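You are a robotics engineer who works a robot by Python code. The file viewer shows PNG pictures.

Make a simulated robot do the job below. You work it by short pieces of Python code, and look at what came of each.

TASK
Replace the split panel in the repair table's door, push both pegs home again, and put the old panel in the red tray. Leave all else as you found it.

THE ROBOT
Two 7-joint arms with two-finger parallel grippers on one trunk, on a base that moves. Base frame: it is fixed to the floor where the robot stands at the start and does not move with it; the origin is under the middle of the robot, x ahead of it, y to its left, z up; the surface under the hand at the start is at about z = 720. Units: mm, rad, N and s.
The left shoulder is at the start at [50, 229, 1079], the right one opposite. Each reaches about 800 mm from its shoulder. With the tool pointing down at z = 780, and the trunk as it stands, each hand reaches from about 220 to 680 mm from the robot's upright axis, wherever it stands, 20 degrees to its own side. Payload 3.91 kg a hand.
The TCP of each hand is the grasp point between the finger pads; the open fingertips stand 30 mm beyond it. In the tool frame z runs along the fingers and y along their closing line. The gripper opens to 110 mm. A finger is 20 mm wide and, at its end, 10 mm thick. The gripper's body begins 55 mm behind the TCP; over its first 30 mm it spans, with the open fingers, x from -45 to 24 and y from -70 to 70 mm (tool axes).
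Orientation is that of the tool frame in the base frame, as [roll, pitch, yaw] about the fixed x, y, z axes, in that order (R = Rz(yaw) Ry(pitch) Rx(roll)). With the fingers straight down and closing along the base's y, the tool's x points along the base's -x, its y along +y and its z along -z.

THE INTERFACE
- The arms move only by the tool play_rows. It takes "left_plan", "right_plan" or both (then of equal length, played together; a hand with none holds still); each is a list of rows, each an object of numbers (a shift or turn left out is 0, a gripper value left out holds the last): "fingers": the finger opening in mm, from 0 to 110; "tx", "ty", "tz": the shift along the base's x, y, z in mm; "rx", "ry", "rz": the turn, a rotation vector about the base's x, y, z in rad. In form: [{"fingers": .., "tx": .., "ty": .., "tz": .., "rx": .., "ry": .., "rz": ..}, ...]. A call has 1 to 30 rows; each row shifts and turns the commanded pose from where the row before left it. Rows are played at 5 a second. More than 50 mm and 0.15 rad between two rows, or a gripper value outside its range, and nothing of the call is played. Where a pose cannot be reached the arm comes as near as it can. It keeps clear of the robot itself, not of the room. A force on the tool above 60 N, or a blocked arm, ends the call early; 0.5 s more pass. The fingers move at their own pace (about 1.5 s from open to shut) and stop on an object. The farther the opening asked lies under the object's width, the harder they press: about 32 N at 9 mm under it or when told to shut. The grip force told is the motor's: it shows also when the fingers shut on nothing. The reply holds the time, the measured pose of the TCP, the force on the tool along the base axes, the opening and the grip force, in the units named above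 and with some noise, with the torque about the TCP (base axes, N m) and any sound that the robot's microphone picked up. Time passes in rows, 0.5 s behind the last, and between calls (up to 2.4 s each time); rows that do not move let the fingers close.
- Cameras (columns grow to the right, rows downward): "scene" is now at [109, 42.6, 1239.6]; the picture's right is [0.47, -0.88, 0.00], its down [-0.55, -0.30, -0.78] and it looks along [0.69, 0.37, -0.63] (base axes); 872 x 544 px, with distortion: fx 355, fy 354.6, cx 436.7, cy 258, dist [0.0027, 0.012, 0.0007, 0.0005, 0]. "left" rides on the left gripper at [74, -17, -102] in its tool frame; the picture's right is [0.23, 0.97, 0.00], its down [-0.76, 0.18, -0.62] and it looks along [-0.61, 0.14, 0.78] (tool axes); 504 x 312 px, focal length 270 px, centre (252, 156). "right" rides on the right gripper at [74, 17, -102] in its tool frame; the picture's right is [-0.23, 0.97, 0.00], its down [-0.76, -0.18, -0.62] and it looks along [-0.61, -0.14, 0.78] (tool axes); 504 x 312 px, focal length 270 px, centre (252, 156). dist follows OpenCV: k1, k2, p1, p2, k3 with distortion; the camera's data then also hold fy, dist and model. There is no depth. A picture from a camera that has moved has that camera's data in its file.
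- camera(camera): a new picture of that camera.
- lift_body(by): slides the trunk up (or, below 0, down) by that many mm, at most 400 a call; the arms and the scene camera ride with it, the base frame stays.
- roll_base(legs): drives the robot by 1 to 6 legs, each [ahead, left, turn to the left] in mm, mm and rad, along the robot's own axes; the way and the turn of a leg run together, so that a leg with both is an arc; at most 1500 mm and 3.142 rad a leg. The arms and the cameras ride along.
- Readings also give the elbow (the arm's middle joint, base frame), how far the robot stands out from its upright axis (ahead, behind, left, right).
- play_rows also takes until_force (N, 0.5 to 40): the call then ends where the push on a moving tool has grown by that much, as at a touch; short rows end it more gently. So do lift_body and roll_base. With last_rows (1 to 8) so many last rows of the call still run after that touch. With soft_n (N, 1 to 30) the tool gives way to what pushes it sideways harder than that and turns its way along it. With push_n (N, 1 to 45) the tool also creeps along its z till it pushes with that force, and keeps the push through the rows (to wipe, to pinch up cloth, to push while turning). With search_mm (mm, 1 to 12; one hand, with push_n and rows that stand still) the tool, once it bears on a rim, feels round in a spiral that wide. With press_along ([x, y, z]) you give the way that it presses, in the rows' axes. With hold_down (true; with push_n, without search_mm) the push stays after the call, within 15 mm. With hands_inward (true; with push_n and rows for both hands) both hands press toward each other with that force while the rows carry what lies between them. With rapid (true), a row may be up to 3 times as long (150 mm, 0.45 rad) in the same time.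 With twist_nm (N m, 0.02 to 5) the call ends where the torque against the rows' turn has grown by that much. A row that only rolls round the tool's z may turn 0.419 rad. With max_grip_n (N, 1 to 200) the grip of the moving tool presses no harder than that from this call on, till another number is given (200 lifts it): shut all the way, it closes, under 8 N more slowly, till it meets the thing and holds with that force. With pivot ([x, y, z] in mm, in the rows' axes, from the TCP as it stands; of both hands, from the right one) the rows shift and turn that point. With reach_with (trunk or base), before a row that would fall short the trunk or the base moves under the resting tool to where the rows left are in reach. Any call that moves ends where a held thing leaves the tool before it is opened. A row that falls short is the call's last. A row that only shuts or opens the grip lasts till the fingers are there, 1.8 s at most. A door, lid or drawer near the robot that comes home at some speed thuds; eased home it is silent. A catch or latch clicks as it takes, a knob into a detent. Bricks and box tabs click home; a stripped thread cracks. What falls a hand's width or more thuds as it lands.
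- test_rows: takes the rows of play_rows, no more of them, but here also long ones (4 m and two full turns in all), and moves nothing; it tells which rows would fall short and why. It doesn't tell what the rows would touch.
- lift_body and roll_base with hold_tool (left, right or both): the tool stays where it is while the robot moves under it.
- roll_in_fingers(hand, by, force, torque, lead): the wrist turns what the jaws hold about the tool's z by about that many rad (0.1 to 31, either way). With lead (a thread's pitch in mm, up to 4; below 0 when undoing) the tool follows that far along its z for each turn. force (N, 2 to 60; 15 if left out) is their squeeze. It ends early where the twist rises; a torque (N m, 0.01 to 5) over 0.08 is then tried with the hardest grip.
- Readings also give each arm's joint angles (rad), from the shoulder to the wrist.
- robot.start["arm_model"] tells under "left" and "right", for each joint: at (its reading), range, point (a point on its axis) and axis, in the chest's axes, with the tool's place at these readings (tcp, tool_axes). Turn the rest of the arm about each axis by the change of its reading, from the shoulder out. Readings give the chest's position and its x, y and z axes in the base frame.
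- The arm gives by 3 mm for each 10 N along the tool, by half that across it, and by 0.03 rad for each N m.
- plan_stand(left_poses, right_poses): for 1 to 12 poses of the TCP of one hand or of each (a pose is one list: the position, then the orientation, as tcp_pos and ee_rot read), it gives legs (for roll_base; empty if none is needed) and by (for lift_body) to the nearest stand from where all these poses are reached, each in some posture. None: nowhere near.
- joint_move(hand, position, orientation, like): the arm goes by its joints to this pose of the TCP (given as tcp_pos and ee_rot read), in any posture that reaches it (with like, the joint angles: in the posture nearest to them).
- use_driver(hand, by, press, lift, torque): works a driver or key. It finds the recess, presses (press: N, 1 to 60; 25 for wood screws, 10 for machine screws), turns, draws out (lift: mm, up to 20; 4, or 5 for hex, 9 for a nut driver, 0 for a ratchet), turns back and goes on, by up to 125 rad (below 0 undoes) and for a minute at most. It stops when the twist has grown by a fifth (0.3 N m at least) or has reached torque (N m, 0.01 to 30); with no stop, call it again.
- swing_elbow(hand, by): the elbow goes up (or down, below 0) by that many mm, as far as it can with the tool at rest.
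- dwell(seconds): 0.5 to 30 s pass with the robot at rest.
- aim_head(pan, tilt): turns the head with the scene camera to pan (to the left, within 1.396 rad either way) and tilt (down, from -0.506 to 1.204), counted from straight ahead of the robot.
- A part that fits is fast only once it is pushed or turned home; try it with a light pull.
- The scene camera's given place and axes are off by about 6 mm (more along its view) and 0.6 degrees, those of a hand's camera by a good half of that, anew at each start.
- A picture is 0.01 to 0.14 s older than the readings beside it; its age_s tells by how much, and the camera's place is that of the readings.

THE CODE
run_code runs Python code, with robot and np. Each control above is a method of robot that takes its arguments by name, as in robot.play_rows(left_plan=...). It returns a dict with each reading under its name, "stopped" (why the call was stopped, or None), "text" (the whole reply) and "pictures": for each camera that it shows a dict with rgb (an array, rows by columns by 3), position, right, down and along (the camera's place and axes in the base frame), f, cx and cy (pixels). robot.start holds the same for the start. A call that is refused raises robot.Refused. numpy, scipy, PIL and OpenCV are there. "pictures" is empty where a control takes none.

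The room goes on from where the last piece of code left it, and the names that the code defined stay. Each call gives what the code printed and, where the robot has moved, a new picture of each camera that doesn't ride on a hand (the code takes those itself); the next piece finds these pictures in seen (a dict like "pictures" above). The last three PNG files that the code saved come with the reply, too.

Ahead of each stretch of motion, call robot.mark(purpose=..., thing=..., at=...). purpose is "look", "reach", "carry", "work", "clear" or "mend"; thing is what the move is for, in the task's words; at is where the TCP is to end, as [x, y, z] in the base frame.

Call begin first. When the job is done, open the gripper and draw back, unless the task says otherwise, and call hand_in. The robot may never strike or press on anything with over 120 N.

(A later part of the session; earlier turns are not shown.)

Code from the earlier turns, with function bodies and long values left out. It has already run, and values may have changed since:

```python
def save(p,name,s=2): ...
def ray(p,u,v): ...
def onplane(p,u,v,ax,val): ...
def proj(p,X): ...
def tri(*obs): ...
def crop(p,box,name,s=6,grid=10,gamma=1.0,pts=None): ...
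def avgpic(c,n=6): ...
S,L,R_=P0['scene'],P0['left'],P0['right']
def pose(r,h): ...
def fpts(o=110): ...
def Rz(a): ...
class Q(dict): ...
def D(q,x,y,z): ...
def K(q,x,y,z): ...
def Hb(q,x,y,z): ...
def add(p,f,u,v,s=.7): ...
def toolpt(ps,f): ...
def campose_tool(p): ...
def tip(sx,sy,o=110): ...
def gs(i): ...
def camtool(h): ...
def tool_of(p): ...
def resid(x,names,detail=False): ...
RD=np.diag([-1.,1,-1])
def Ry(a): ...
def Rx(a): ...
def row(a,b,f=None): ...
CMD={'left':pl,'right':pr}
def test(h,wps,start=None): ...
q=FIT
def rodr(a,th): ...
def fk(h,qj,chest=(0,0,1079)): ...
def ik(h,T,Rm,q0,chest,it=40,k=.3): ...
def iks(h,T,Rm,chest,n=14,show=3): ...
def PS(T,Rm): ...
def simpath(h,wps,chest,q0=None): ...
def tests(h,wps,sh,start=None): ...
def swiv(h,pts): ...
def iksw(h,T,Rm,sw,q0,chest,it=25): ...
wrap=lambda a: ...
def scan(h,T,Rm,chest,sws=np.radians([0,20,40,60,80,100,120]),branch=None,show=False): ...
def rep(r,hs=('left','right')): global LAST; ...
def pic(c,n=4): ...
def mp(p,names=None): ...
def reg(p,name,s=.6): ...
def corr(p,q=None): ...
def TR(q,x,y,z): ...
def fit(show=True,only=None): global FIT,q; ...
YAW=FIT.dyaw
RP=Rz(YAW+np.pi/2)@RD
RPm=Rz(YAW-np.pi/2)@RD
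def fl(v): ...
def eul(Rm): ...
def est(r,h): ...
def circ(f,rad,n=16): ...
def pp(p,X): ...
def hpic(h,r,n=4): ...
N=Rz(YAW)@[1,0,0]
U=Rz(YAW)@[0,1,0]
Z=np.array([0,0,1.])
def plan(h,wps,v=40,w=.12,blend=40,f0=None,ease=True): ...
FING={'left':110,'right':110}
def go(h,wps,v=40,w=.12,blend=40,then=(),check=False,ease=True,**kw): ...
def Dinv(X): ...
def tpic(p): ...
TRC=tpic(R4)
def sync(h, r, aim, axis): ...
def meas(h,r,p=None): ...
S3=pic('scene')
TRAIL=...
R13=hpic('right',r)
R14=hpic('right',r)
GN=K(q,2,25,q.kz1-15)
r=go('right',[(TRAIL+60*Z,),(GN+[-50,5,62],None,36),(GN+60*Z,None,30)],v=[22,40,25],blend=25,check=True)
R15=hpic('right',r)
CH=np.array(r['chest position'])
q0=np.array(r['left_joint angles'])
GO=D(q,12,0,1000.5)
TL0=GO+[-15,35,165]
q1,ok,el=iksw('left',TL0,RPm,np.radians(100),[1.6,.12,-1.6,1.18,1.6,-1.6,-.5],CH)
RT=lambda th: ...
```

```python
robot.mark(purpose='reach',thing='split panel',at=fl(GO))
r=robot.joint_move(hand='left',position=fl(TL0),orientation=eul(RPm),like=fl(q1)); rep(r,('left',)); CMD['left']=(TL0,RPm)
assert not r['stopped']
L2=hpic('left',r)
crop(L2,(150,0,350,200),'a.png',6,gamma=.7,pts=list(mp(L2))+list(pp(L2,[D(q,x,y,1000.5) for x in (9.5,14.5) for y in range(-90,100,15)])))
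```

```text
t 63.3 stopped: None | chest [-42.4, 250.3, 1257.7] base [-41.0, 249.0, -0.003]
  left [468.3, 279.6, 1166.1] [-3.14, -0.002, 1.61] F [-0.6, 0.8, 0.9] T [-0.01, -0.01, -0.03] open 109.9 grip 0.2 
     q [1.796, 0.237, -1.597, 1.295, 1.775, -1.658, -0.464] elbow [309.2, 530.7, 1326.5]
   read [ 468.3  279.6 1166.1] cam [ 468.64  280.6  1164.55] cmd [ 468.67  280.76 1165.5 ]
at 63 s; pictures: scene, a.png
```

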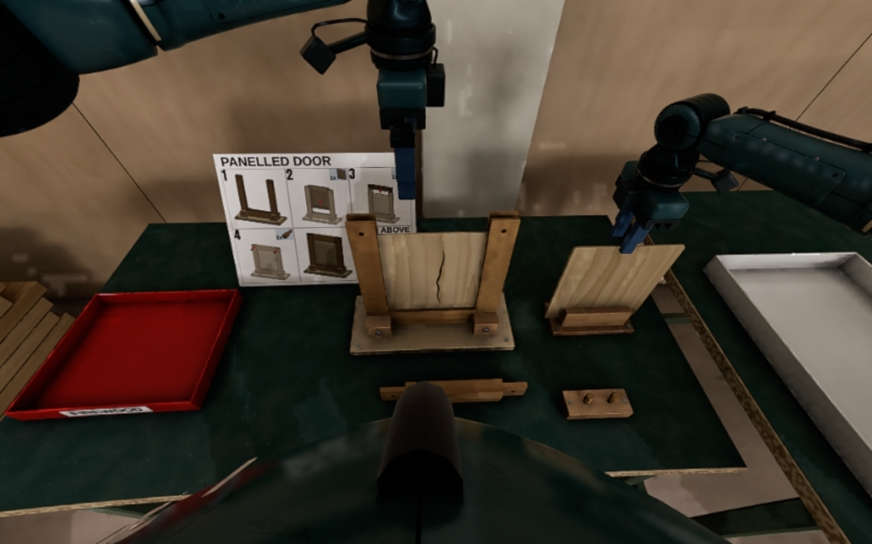

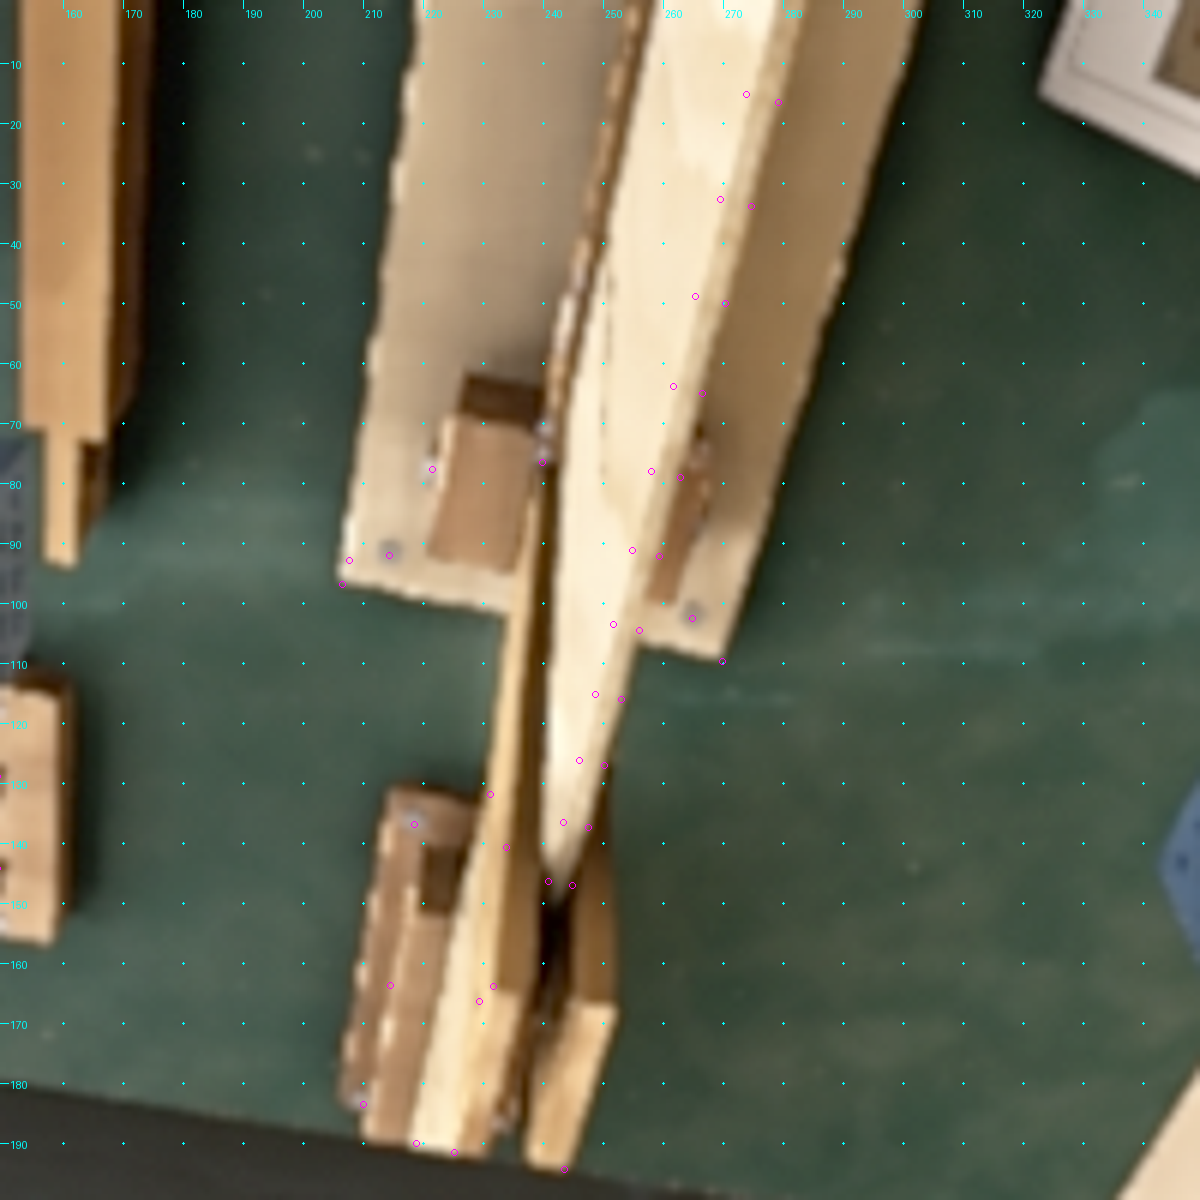

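```python
GO=D(q,12.4,0,1000.5)
r=go('left',[(GO+60*Z,None,55),(GO,None,22)],v=[30,18],blend=25,then=[{'fingers':0},{},{}],check=True)
print(robot.test_rows(left_plan=plan('left',[(GO+30*Z,),(GO+275*Z,)],v=[8,20])[0])['text'])
L3=hpic('left',r); print(Dinv(L3['tcp']))
crop(L3,(150,0,350,200),'a.png',4,gamma=.7)
```

```text
t 66.3 stopped: None | chest [-42.3, 250.3, 1257.4] base [-40.9, 249.0, -0.003]
  left [483.8, 245.3, 1000.7] [3.136, 0.001, 1.609] F [0.5, -0.8, 1.0] T [0.0, -0.02, 0.02] open 12.6 grip 31.8 
     q [1.522, 0.106, -1.728, 1.155, 1.588, -1.4, -0.48] elbow [317.5, 494.9, 1240.7]
  + left_mean force [0.18, -0.4, 0.1]
  + right_mean force [0.09, 0.32, 0.05]
  + left joints allow a turn about the tool's z of [2.443, -3.491]
     aim [ 484.07  245.78 1000.5 ] rows 12 roterr [-1. -6. -4.]
every row is in reach
   read [ 483.8  245.3 1000.7] cam [484.19 245.59 999.07] cmd [ 484.07  245.78 1000.5 ]
[ 12.31  -0.33 999.88]
at 66 s; pictures: scene, a.png
```

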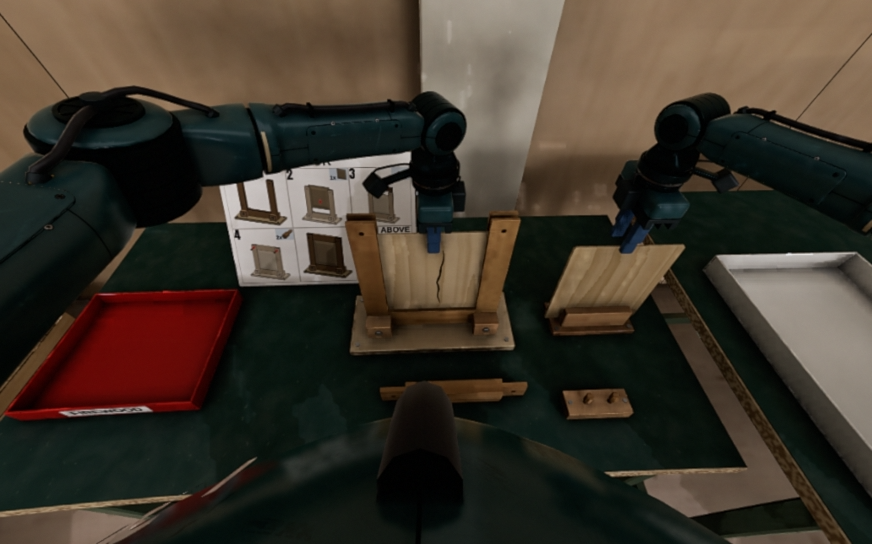

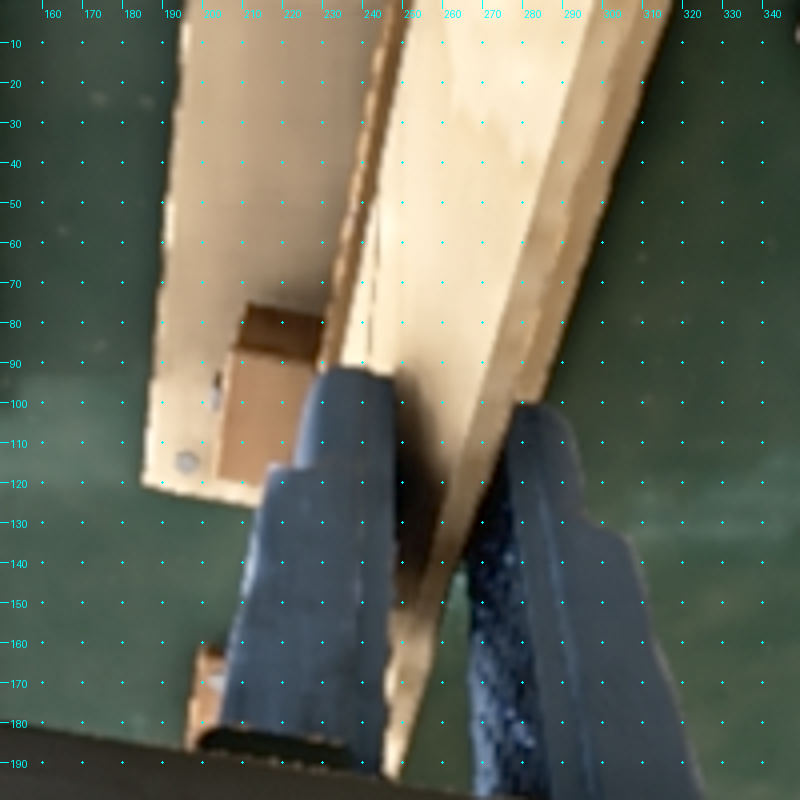

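```python
TLC=tpic(L3)
pts=[]
for y,z in [(-2.5,0),(2.5,0)]: pts+=list(proj(TLC,[[x,y,z] for x in range(-20,60,10)])-.5)
crop(L3,(200,0,340,200),'a.png',7,gamma=1.6,pts=pts)
crop(L2,(220,0,310,170),'b.png',8,gamma=4)
def stretch(p,box,name,s,lo,hi):
    o=dict(p); g=p['rgb'].astype(float).mean(2); g=np.clip((g-lo)/(hi-lo),0,1)*255; o['rgb']=np.dstack([g]*3).astype(np.uint8); crop(o,box,name,s)
stretch(R_,(40,20,270,170),'c.png',6,120,200)
```

```text
at 66 s; pictures: a.png, b.png, c.png
```

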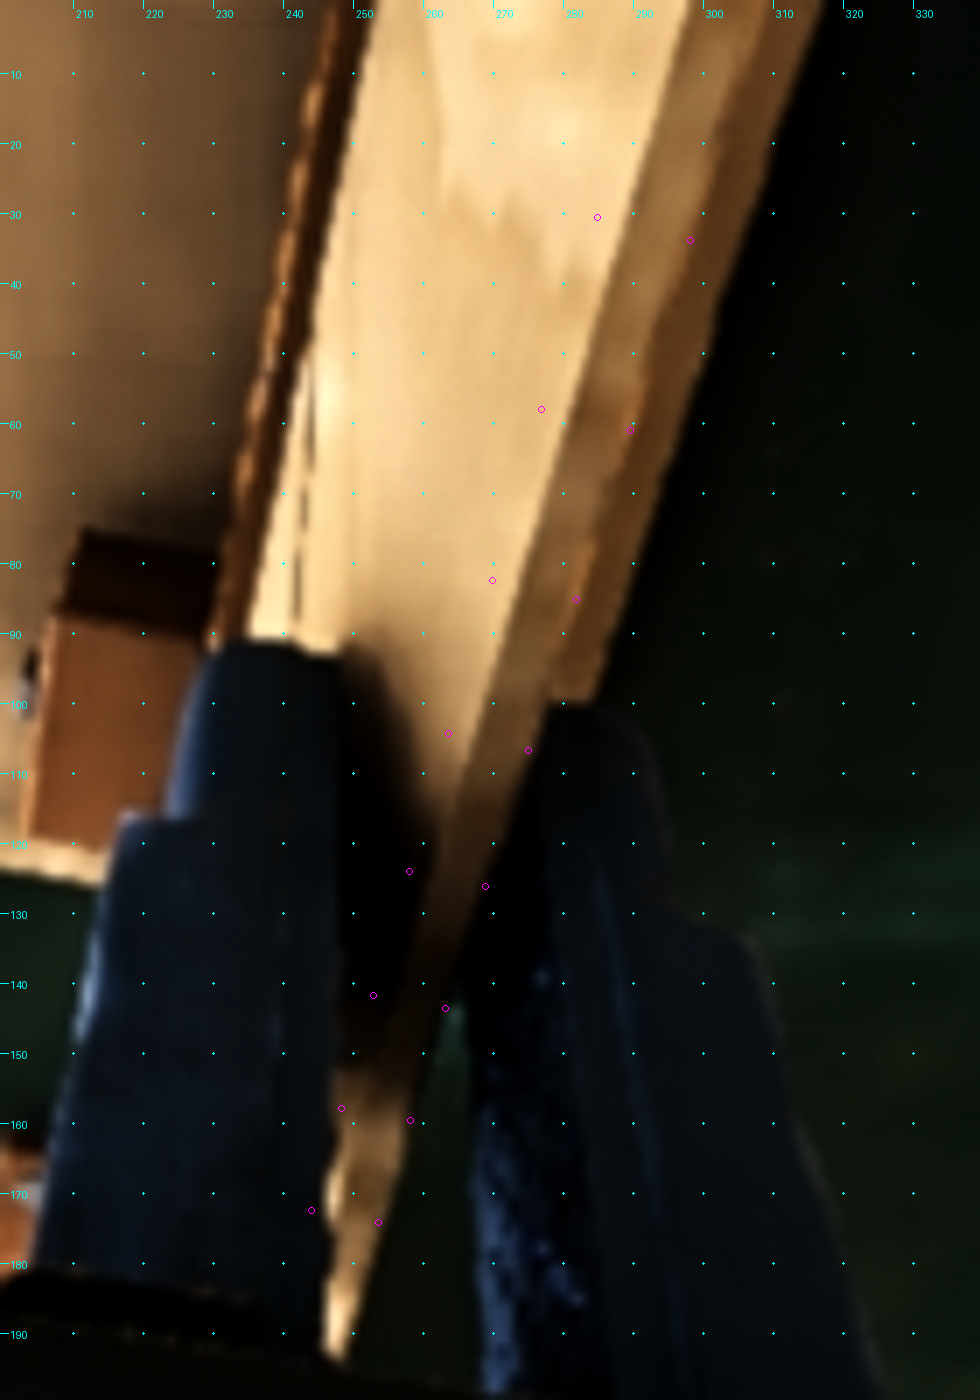

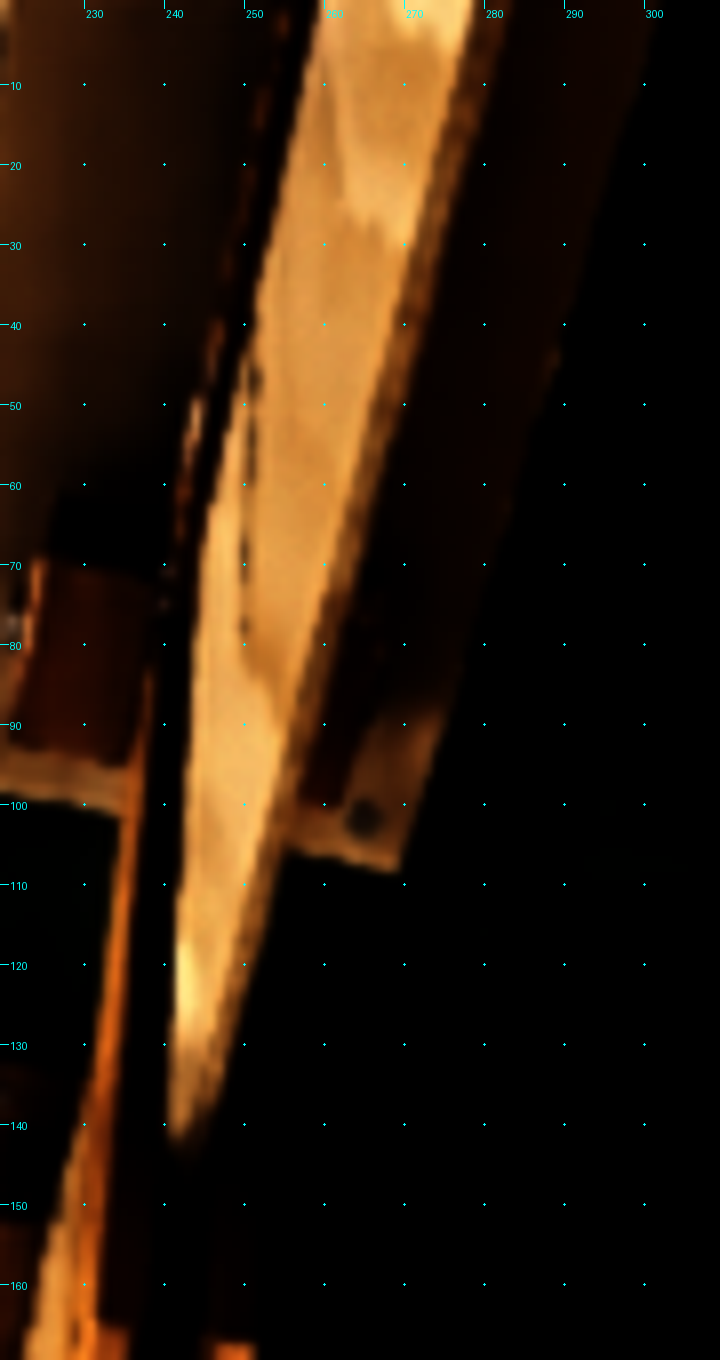

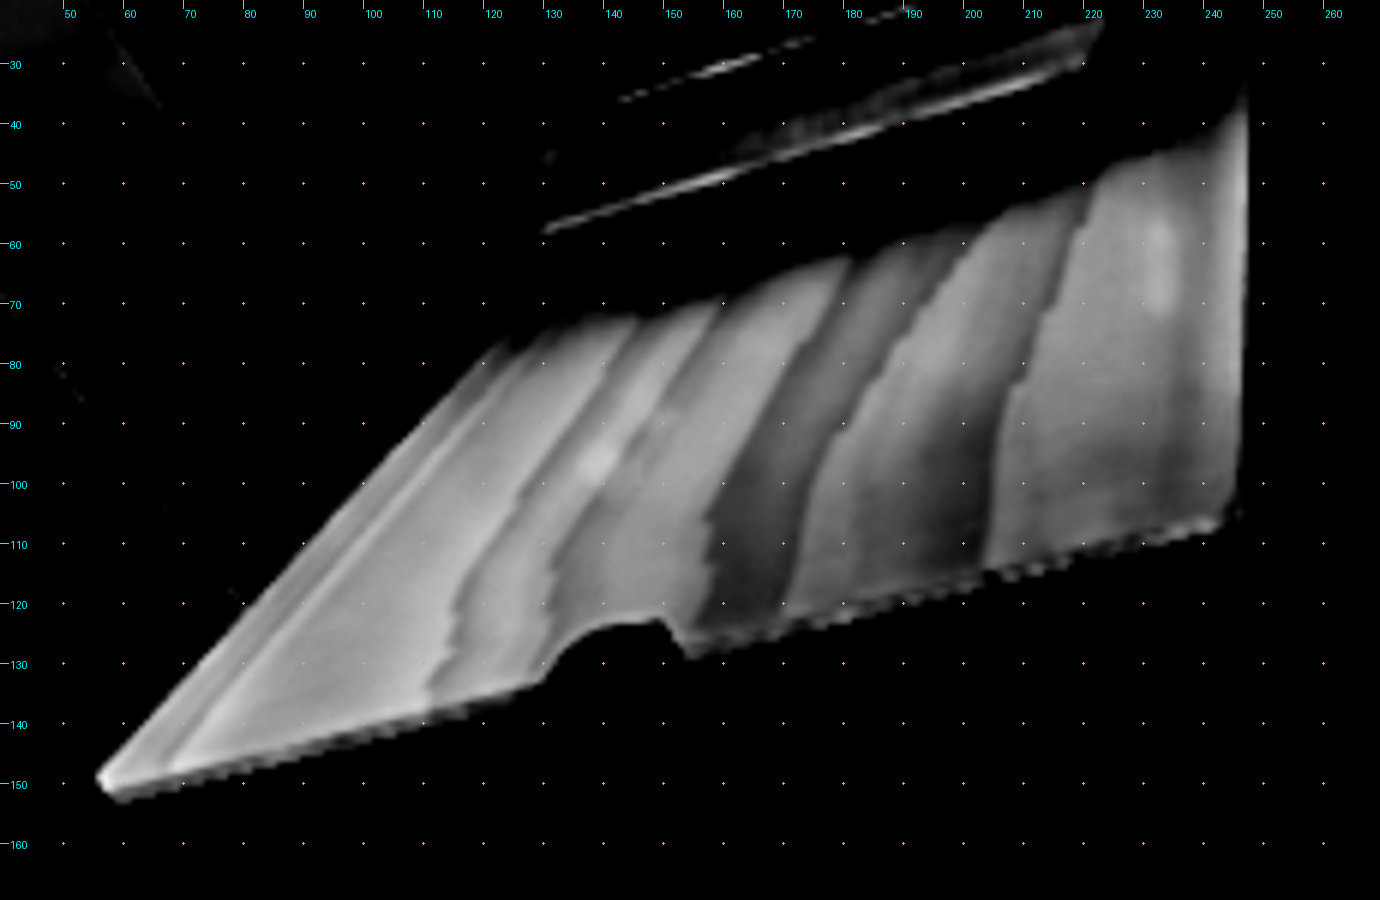

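```python
GO2=GO-22*Z
robot.mark(purpose='reach',thing='split panel',at=fl(GO2))
r=robot.play_rows(left_plan=[{'fingers':24},{'tz':-5},{'tz':-10},{'tz':-7},{'fingers':0},{},{}]); CMD['left']=(GO2,RPm); rep(r,('left',))
L4=hpic('left',r); crop(L4,(150,0,350,200),'a.png',4,gamma=1.)
```

```text
t 68.6 stopped: None | chest [-42.5, 250.3, 1257.4] base [-41.0, 249.0, -0.003]
  left [484.1, 245.9, 978.0] [-3.14, 0.0, 1.609] F [-2.2, 0.5, -0.3] T [0.02, 0.04, 0.01] open 13.5 grip 32.2 
     q [1.48, 0.094, -1.738, 1.124, 1.567, -1.374, -0.492] elbow [318.1, 488.9, 1228.3]
  + left_mean force [-1.98, 0.64, 0.26]
  + right_mean force [-0.13, 0.14, -0.04]
  + left joints allow a turn about the tool's z of [2.443, -3.491]
   read [484.1 245.9 978. ] cam [484.29 246.37 977.71] cmd [484.07 245.78 978.5 ]
at 69 s; pictures: scene, a.png
```

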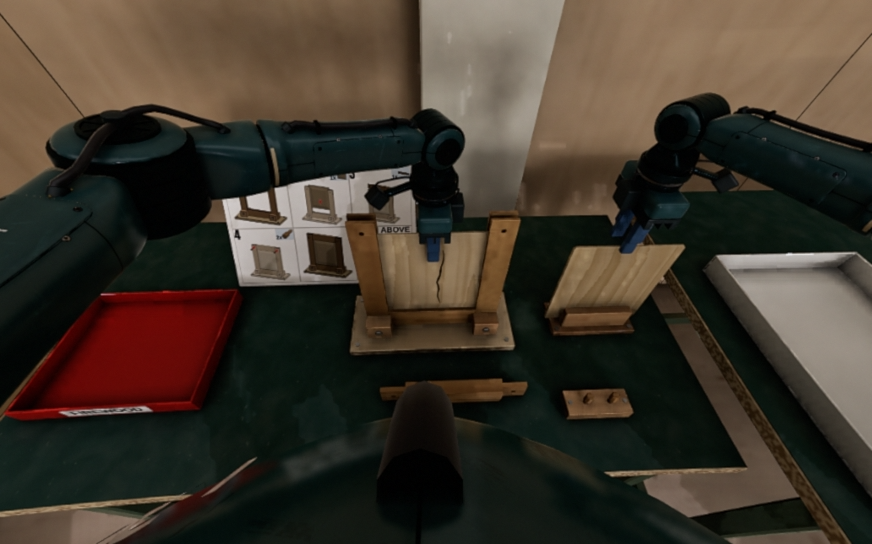

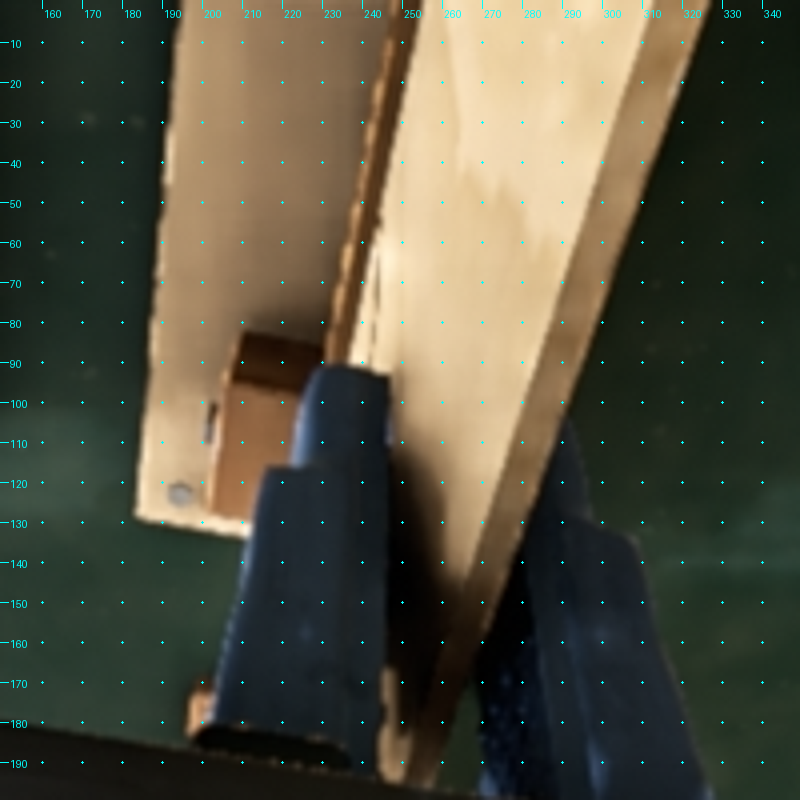

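```python
robot.mark(purpose='work',thing='split panel',at=fl(GO2+274*Z))
r=go('left',[(GO2+20*Z-.4*N,),(GO2+274*Z-.4*N,)],v=[6,18],check=True)
L5=hpic('left',r); crop(L5,(180,0,320,140),'a.png',7,gamma=1.,pts=mp(L5))
S5=pic('scene'); crop(S5,(325,40,545,330),'b.png',4,gamma=.7,pts=mp(S5))
```

```text
t 72.9 stopped: None | chest [-42.1, 250.3, 1257.1] base [-41.0, 249.0, -0.003]
  left [485.0, 246.0, 1251.1] [-3.14, 0.0, 1.609] F [-0.5, 0.4, -3.2] T [0.01, 0.02, 0.03] open 13.5 grip 32.2 
     q [1.913, 0.033, -1.524, 0.944, 1.822, -1.815, -0.579] elbow [301.0, 468.1, 1362.7]
  + left joints allow a turn about the tool's z of [2.443, -3.665]
     aim [ 483.67  245.76 1252.5 ] rows 19 roterr [-0.  2. -4.]
   read [ 485.   246.  1251.1] cam [ 485.15  244.39 1250.4 ] cmd [ 483.67  245.76 1252.5 ]
at 73 s; pictures: scene, a.png, b.png
```

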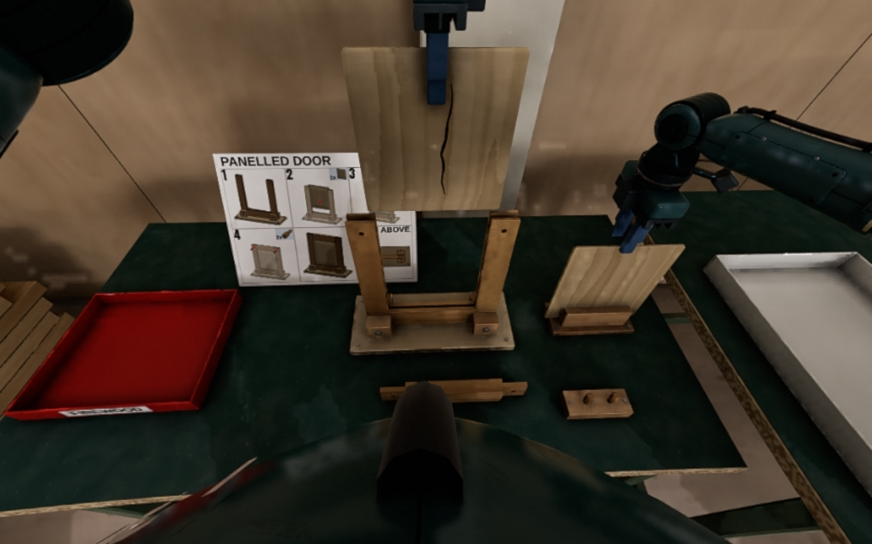

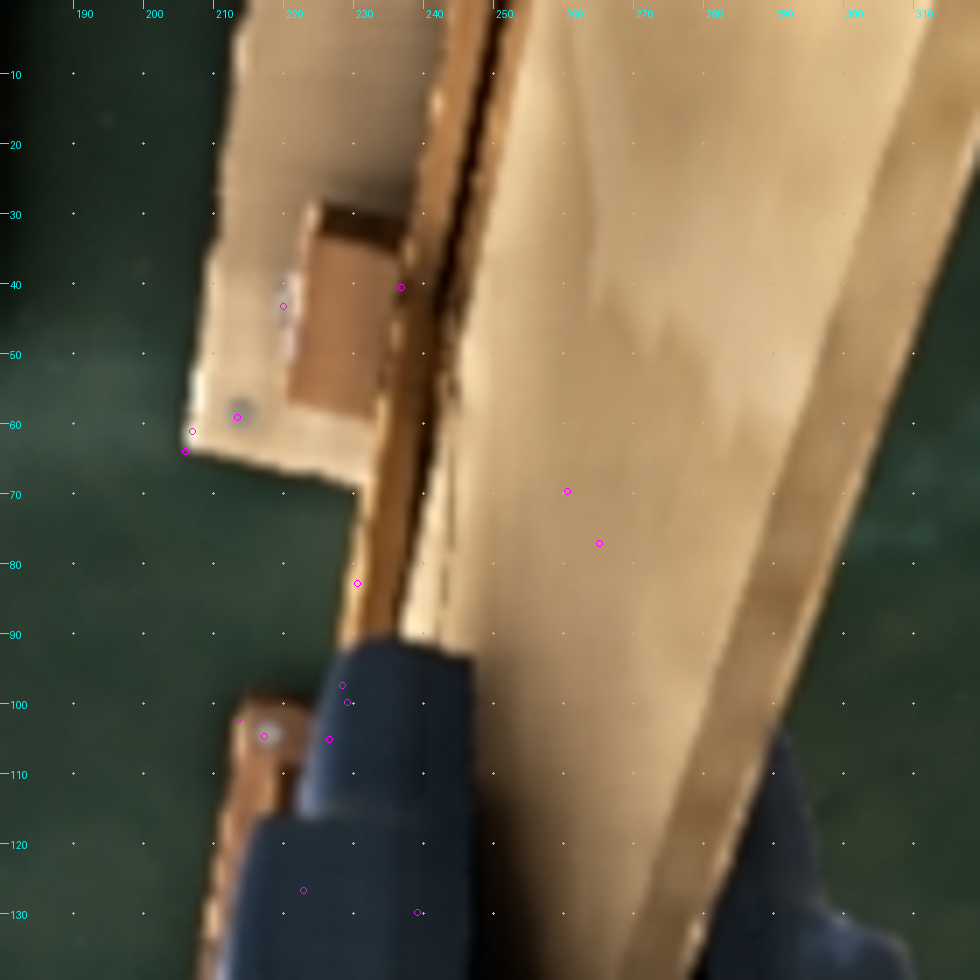

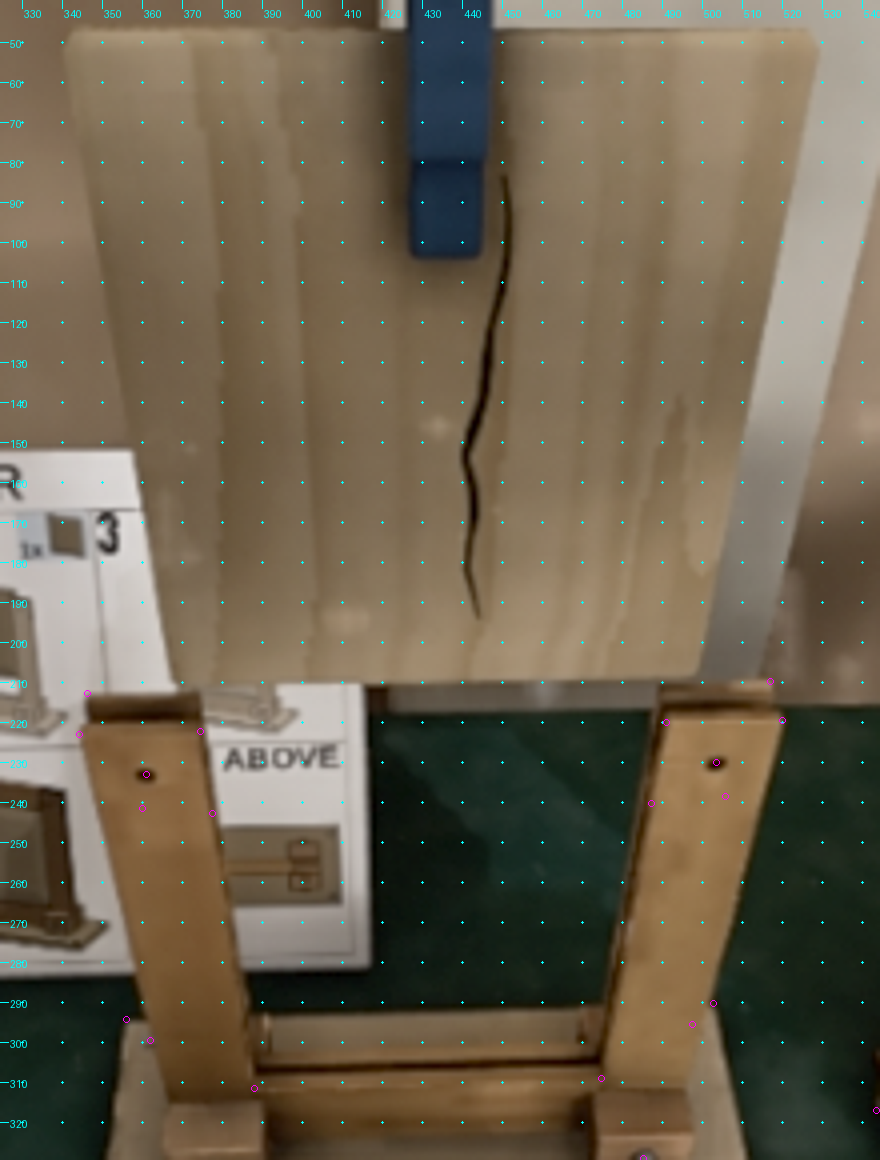

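```python
PARK=np.array([420,720,1090.])
robot.mark(purpose='carry',thing='old panel',at=fl(PARK))
r=go('left',[([450,470,1250],Rz(.55)@RPm),(PARK,RT(np.pi/2))],v=38,blend=70,check=True)
GN=K(q,1.2,0,q.kz1-24)
robot.mark(purpose='reach',thing='new panel',at=fl(GN))
r=go('right',[(GN+[1.5,1.2,0.5],)],v=16,then=[{'fingers':0},{},{}],check=True)
R16=hpic('right',r); print(Rz(-q.kyaw)@(R16['tcp']-[q.kx,q.ky,0]))
crop(R16,(150,0,350,200),'a.png',4,gamma=1.)
S6=pic('scene'); crop(S6,(525,200,715,350),'b.png',6,gamma=.7,pts=mp(S6))
```

```text
t 77.0 stopped: None | chest [-42.1, 250.5, 1257.4] base [-41.0, 249.0, -0.003]
  left [422.6, 718.7, 1088.5] [-3.14, 0.0, -3.102] F [0.3, -0.1, -2.9] T [0.05, 0.01, 0.01] open 13.5 grip 32.3 
     q [1.754, 1.246, -1.745, 1.48, 1.63, -1.574, 0.269] elbow [124.3, 770.3, 1274.4]
  + left joints allow a turn about the tool's z of [3.142, -2.618]
     aim [ 420.  720. 1090.] rows 16 roterr [-2. -0. -3.]
t 79.9 stopped: None | chest [-42.3, 250.6, 1257.4] base [-41.0, 249.0, -0.003]
  right [499.6, -102.5, 932.3] [3.138, -0.006, -1.529] F [-0.9, -0.7, 1.4] T [0.0, 0.16, -0.03] open 13.7 grip 31.9 
     q [1.227, 0.822, -1.445, 1.204, 1.395, -1.375, -1.229] elbow [222.9, -192.3, 1185.9]
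  + left_mean force [-0.25, -0.18, -2.75]
  + right_mean force [-1.02, 0.02, 0.85]
  + right joints allow a turn about the tool's z of [4.189, -1.745]
     aim [ 501.72 -102.2   930.38] rows 10 roterr [-6.  3. -0.]
   read [ 499.6 -102.5  932.3] cam [ 499.73 -101.55  931.2 ] cmd [ 501.72 -102.2   930.38]
[  0.71   1.4  931.75]
at 80 s; pictures: scene, a.png, b.png
```

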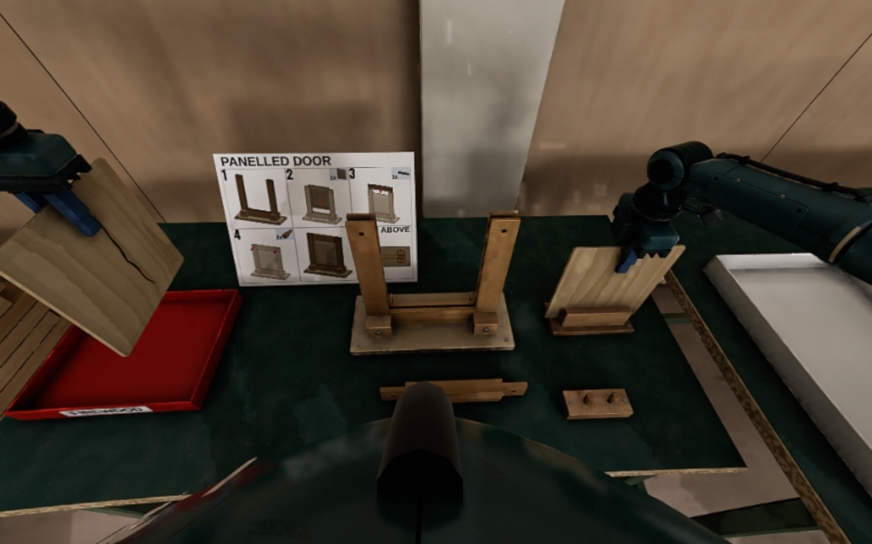

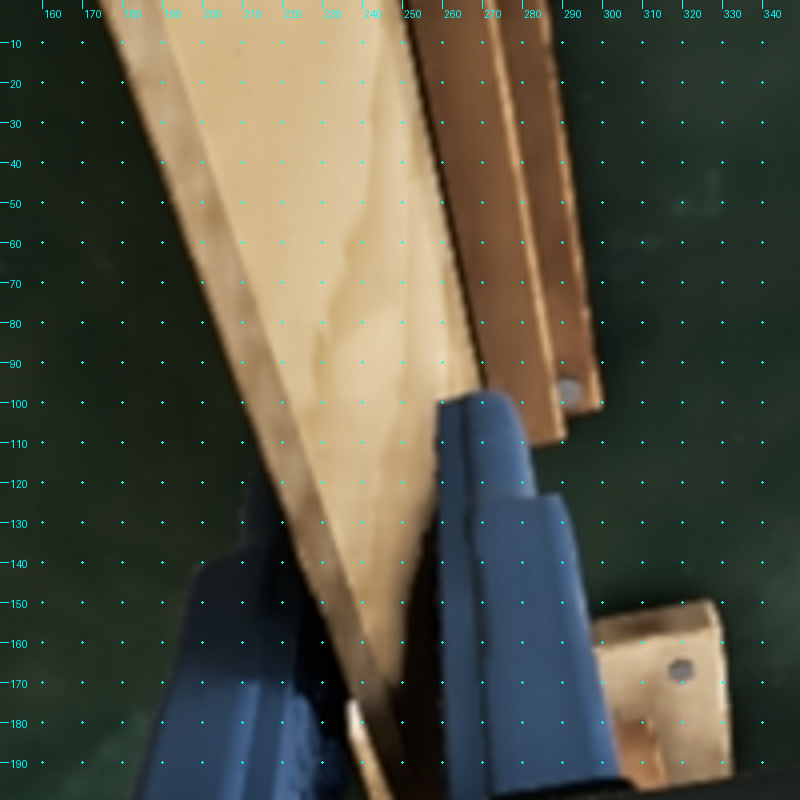

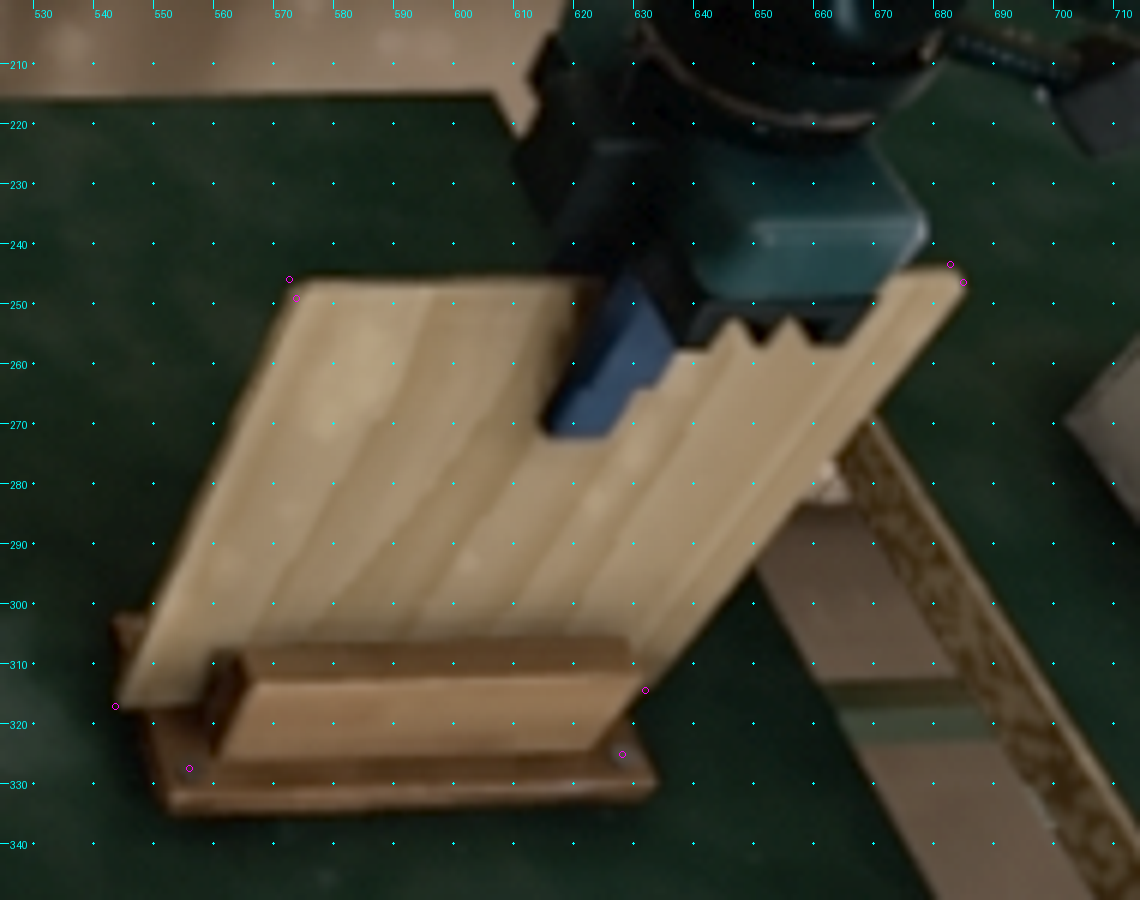

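```python
GN=CMD['right'][0].copy(); OVER=D(q,12,1,1250)
robot.mark(purpose='carry',thing='new panel',at=fl(D(q,12,1,978)))
r=go('right',[(GN+70*Z,),([492,-45,1265],),(OVER,)],v=[16,38,34],blend=[20,55],check=True)
R17=hpic('right',r); print(Dinv(R17['tcp'])); crop(R17,(190,0,330,140),'a.png',7,gamma=1.,pts=mp(R17))
S7=pic('scene'); crop(S7,(335,180,535,245),'b.png',8,gamma=.7,pts=mp(S7)); crop(S5,(335,180,535,245),'c.png',8,gamma=.7,pts=mp(S5))
```

```text
t 84.7 stopped: None | chest [-41.9, 250.7, 1257.6] base [-41.0, 249.0, -0.003]
  right [481.9, 249.5, 1248.1] [-3.139, -0.005, -1.529] F [0.8, -0.8, -2.9] T [-0.01, 0.0, -0.01] open 13.7 grip 31.9 
     q [1.934, 0.07, -1.571, 1.002, 1.862, -1.787, -0.649] elbow [296.4, 19.8, 1368.4]
  + right joints allow a turn about the tool's z of [4.014, -2.269]
     aim [ 483.63  246.76 1250.  ] rows 22 roterr [-5. -3. -0.]
   read [ 481.9  249.5 1248.1] cam [ 482.61  248.3  1246.98] cmd [ 483.63  246.76 1250.  ]
[  10.72    3.2  1247.54]
at 85 s; pictures: scene, a.png, b.png, c.png
```

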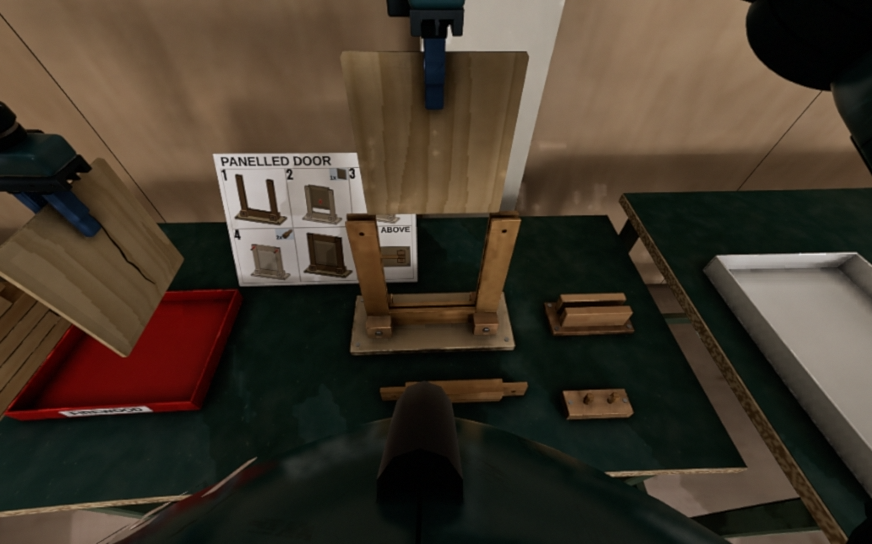

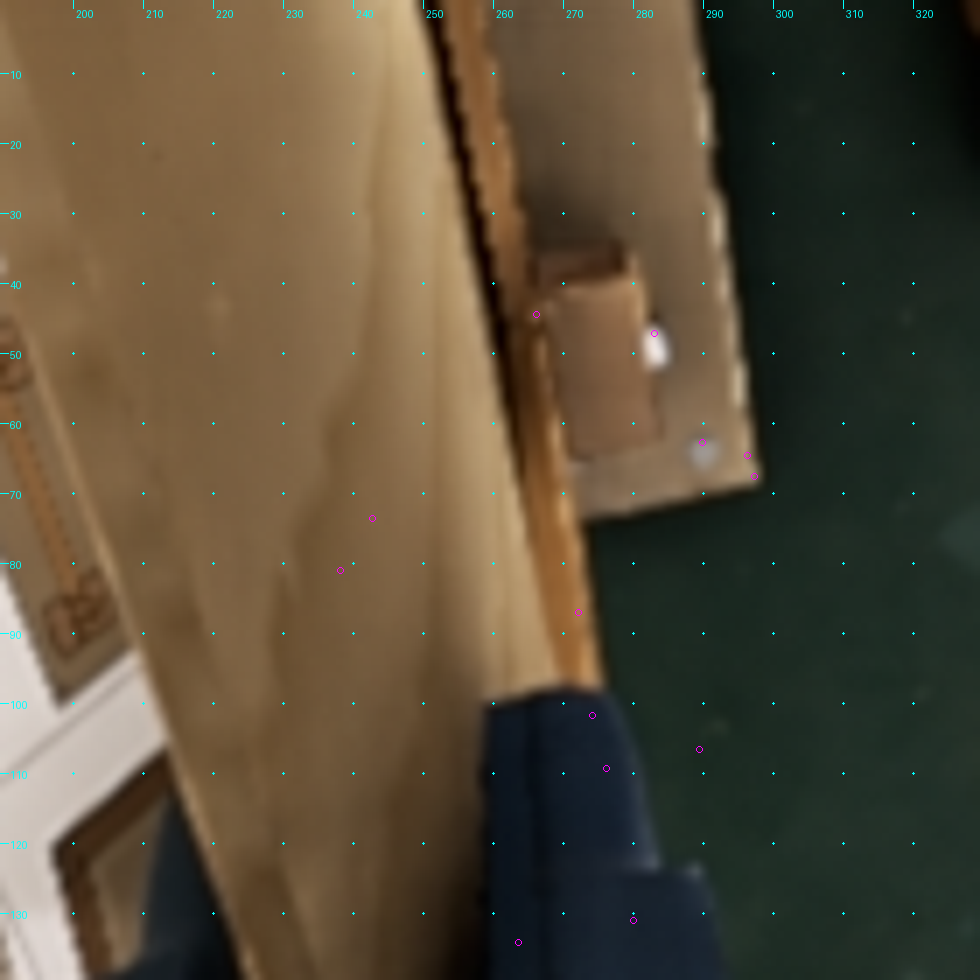

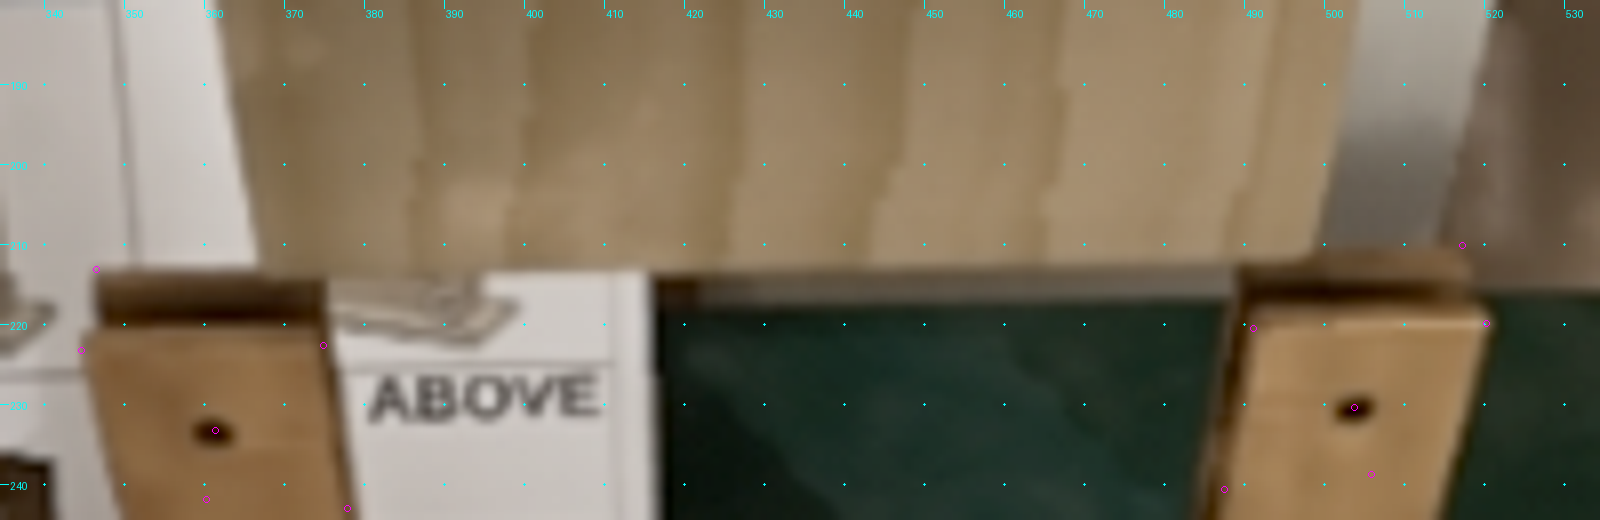

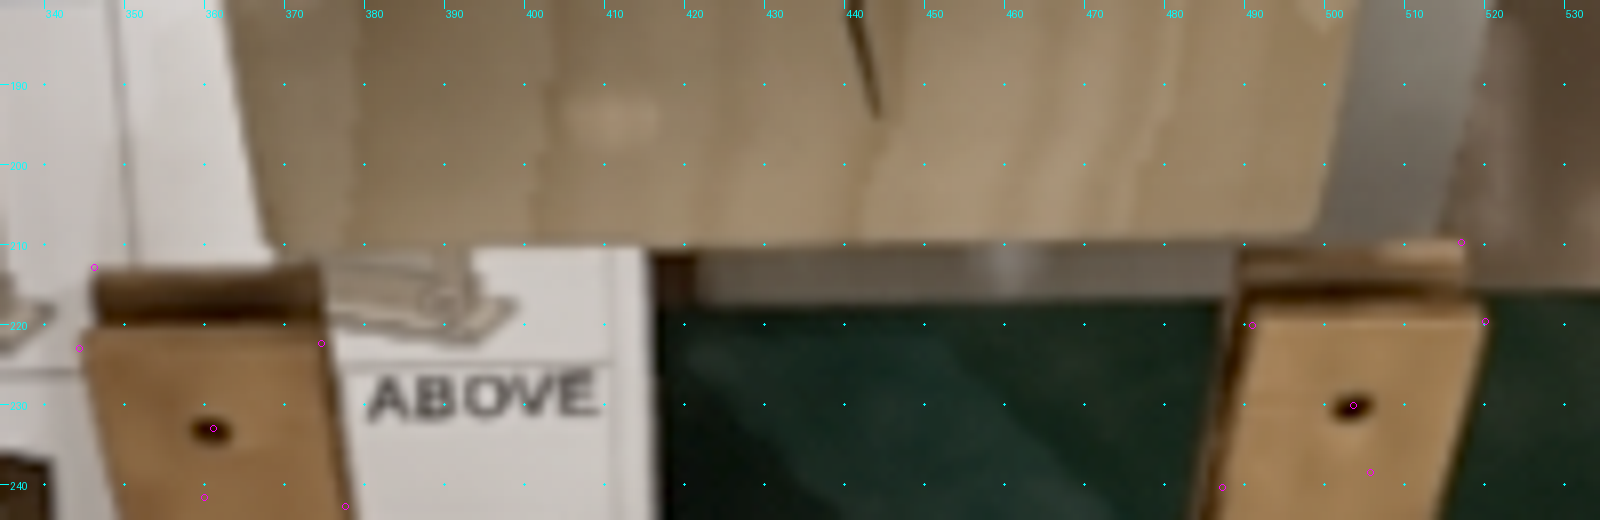

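```python
c=corr(R17); z=R17['tcp'][2]
for uv in [(249,0),(260.3,52),(269.5,97)]:
    print(Dinv(onplane(c,uv[0]+.5,uv[1]+.5,2,z-165)),onplane(TRC,uv[0]+.5,uv[1]+.5,2,165))
c=corr(L5); z=L5['tcp'][2]
for uv in [(255.5,0),(237,90)]:
    print('old',Dinv(onplane(c,uv[0]+.5,uv[1]+.5,2,z-165)),onplane(TLC,uv[0]+.5,uv[1]+.5,2,165))
for p,z,uvs in [(S7,R17['tcp'][2]-197.5,[(366.7,213.6),(498.7,211.5)]),(S5,L5['tcp'][2]-197,[(367.6,210.7),(498.7,208.6)])]:
    print([Dinv(onplane(corr(p),u+.5,v+.5-.3,2,z)) for u,v in uvs])
t,Rm=meas('right',r,R17); print(Dinv(t+197*Rm[:,2]))
```

```text
[   2.61  -34.55 1082.54] [ 36.9    7.83 165.  ]
[   2.31   10.85 1082.54] [ -8.53   8.15 165.  ]
[   2.6    59.43 1082.54] [-57.24   7.89 165.  ]
old [   6.22   32.03 1085.75] [ 32.44  -7.14 165.  ]
old [   6.48  -54.02 1085.75] [-53.65  -6.74 165.  ]
[array([   7.49,  100.53, 1050.04]), array([   6.96, -100.05, 1050.04])]
[array([   9.16,   98.46, 1053.75]), array([   8.68, -100.08, 1053.75])]
[  10.82    2.18 1050.54]
at 85 s; pictures: none, as the robot has not moved
```

```python
A=OVER+2.2*N-.5*U
r=go('right',[(A-5*Z,),(A-80*Z,)],v=5,blend=1,until_force=6,ease=False)
if r['stopped']: sync('right',r,A,Z)
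R18=hpic('right',r); print(Dinv(R18['tcp'])); crop(R18,(190,0,330,140),'a.png',5,gamma=1.,pts=mp(R18))
S8=pic('scene'); crop(S8,(335,180,535,320),'b.png',6,gamma=.7,pts=mp(S8))
```

```text
t 88.5 stopped: None | chest [-42.0, 250.5, 1257.7] base [-41.0, 249.0, -0.003]
  right [485.0, 247.1, 1171.9] [3.139, -0.002, -1.529] F [-1.0, 0.3, -3.0] T [0.06, 0.17, 0.07] open 13.7 grip 32.0 
     q [1.817, 0.117, -1.628, 1.126, 1.805, -1.655, -0.604] elbow [311.6, 4.5, 1333.2]
  + right joints allow a turn about the tool's z of [3.665, -2.269]
     aim [ 485.85  246.35 1170.  ] rows 17 roterr [-2.  3. -0.]
   read [ 485.   247.1 1171.9] cam [ 485.16  246.55 1170.57] cmd [ 485.85  246.35 1170.  ]
[  13.45    1.   1171.24]
at 89 s; pictures: scene, a.png, b.png
```

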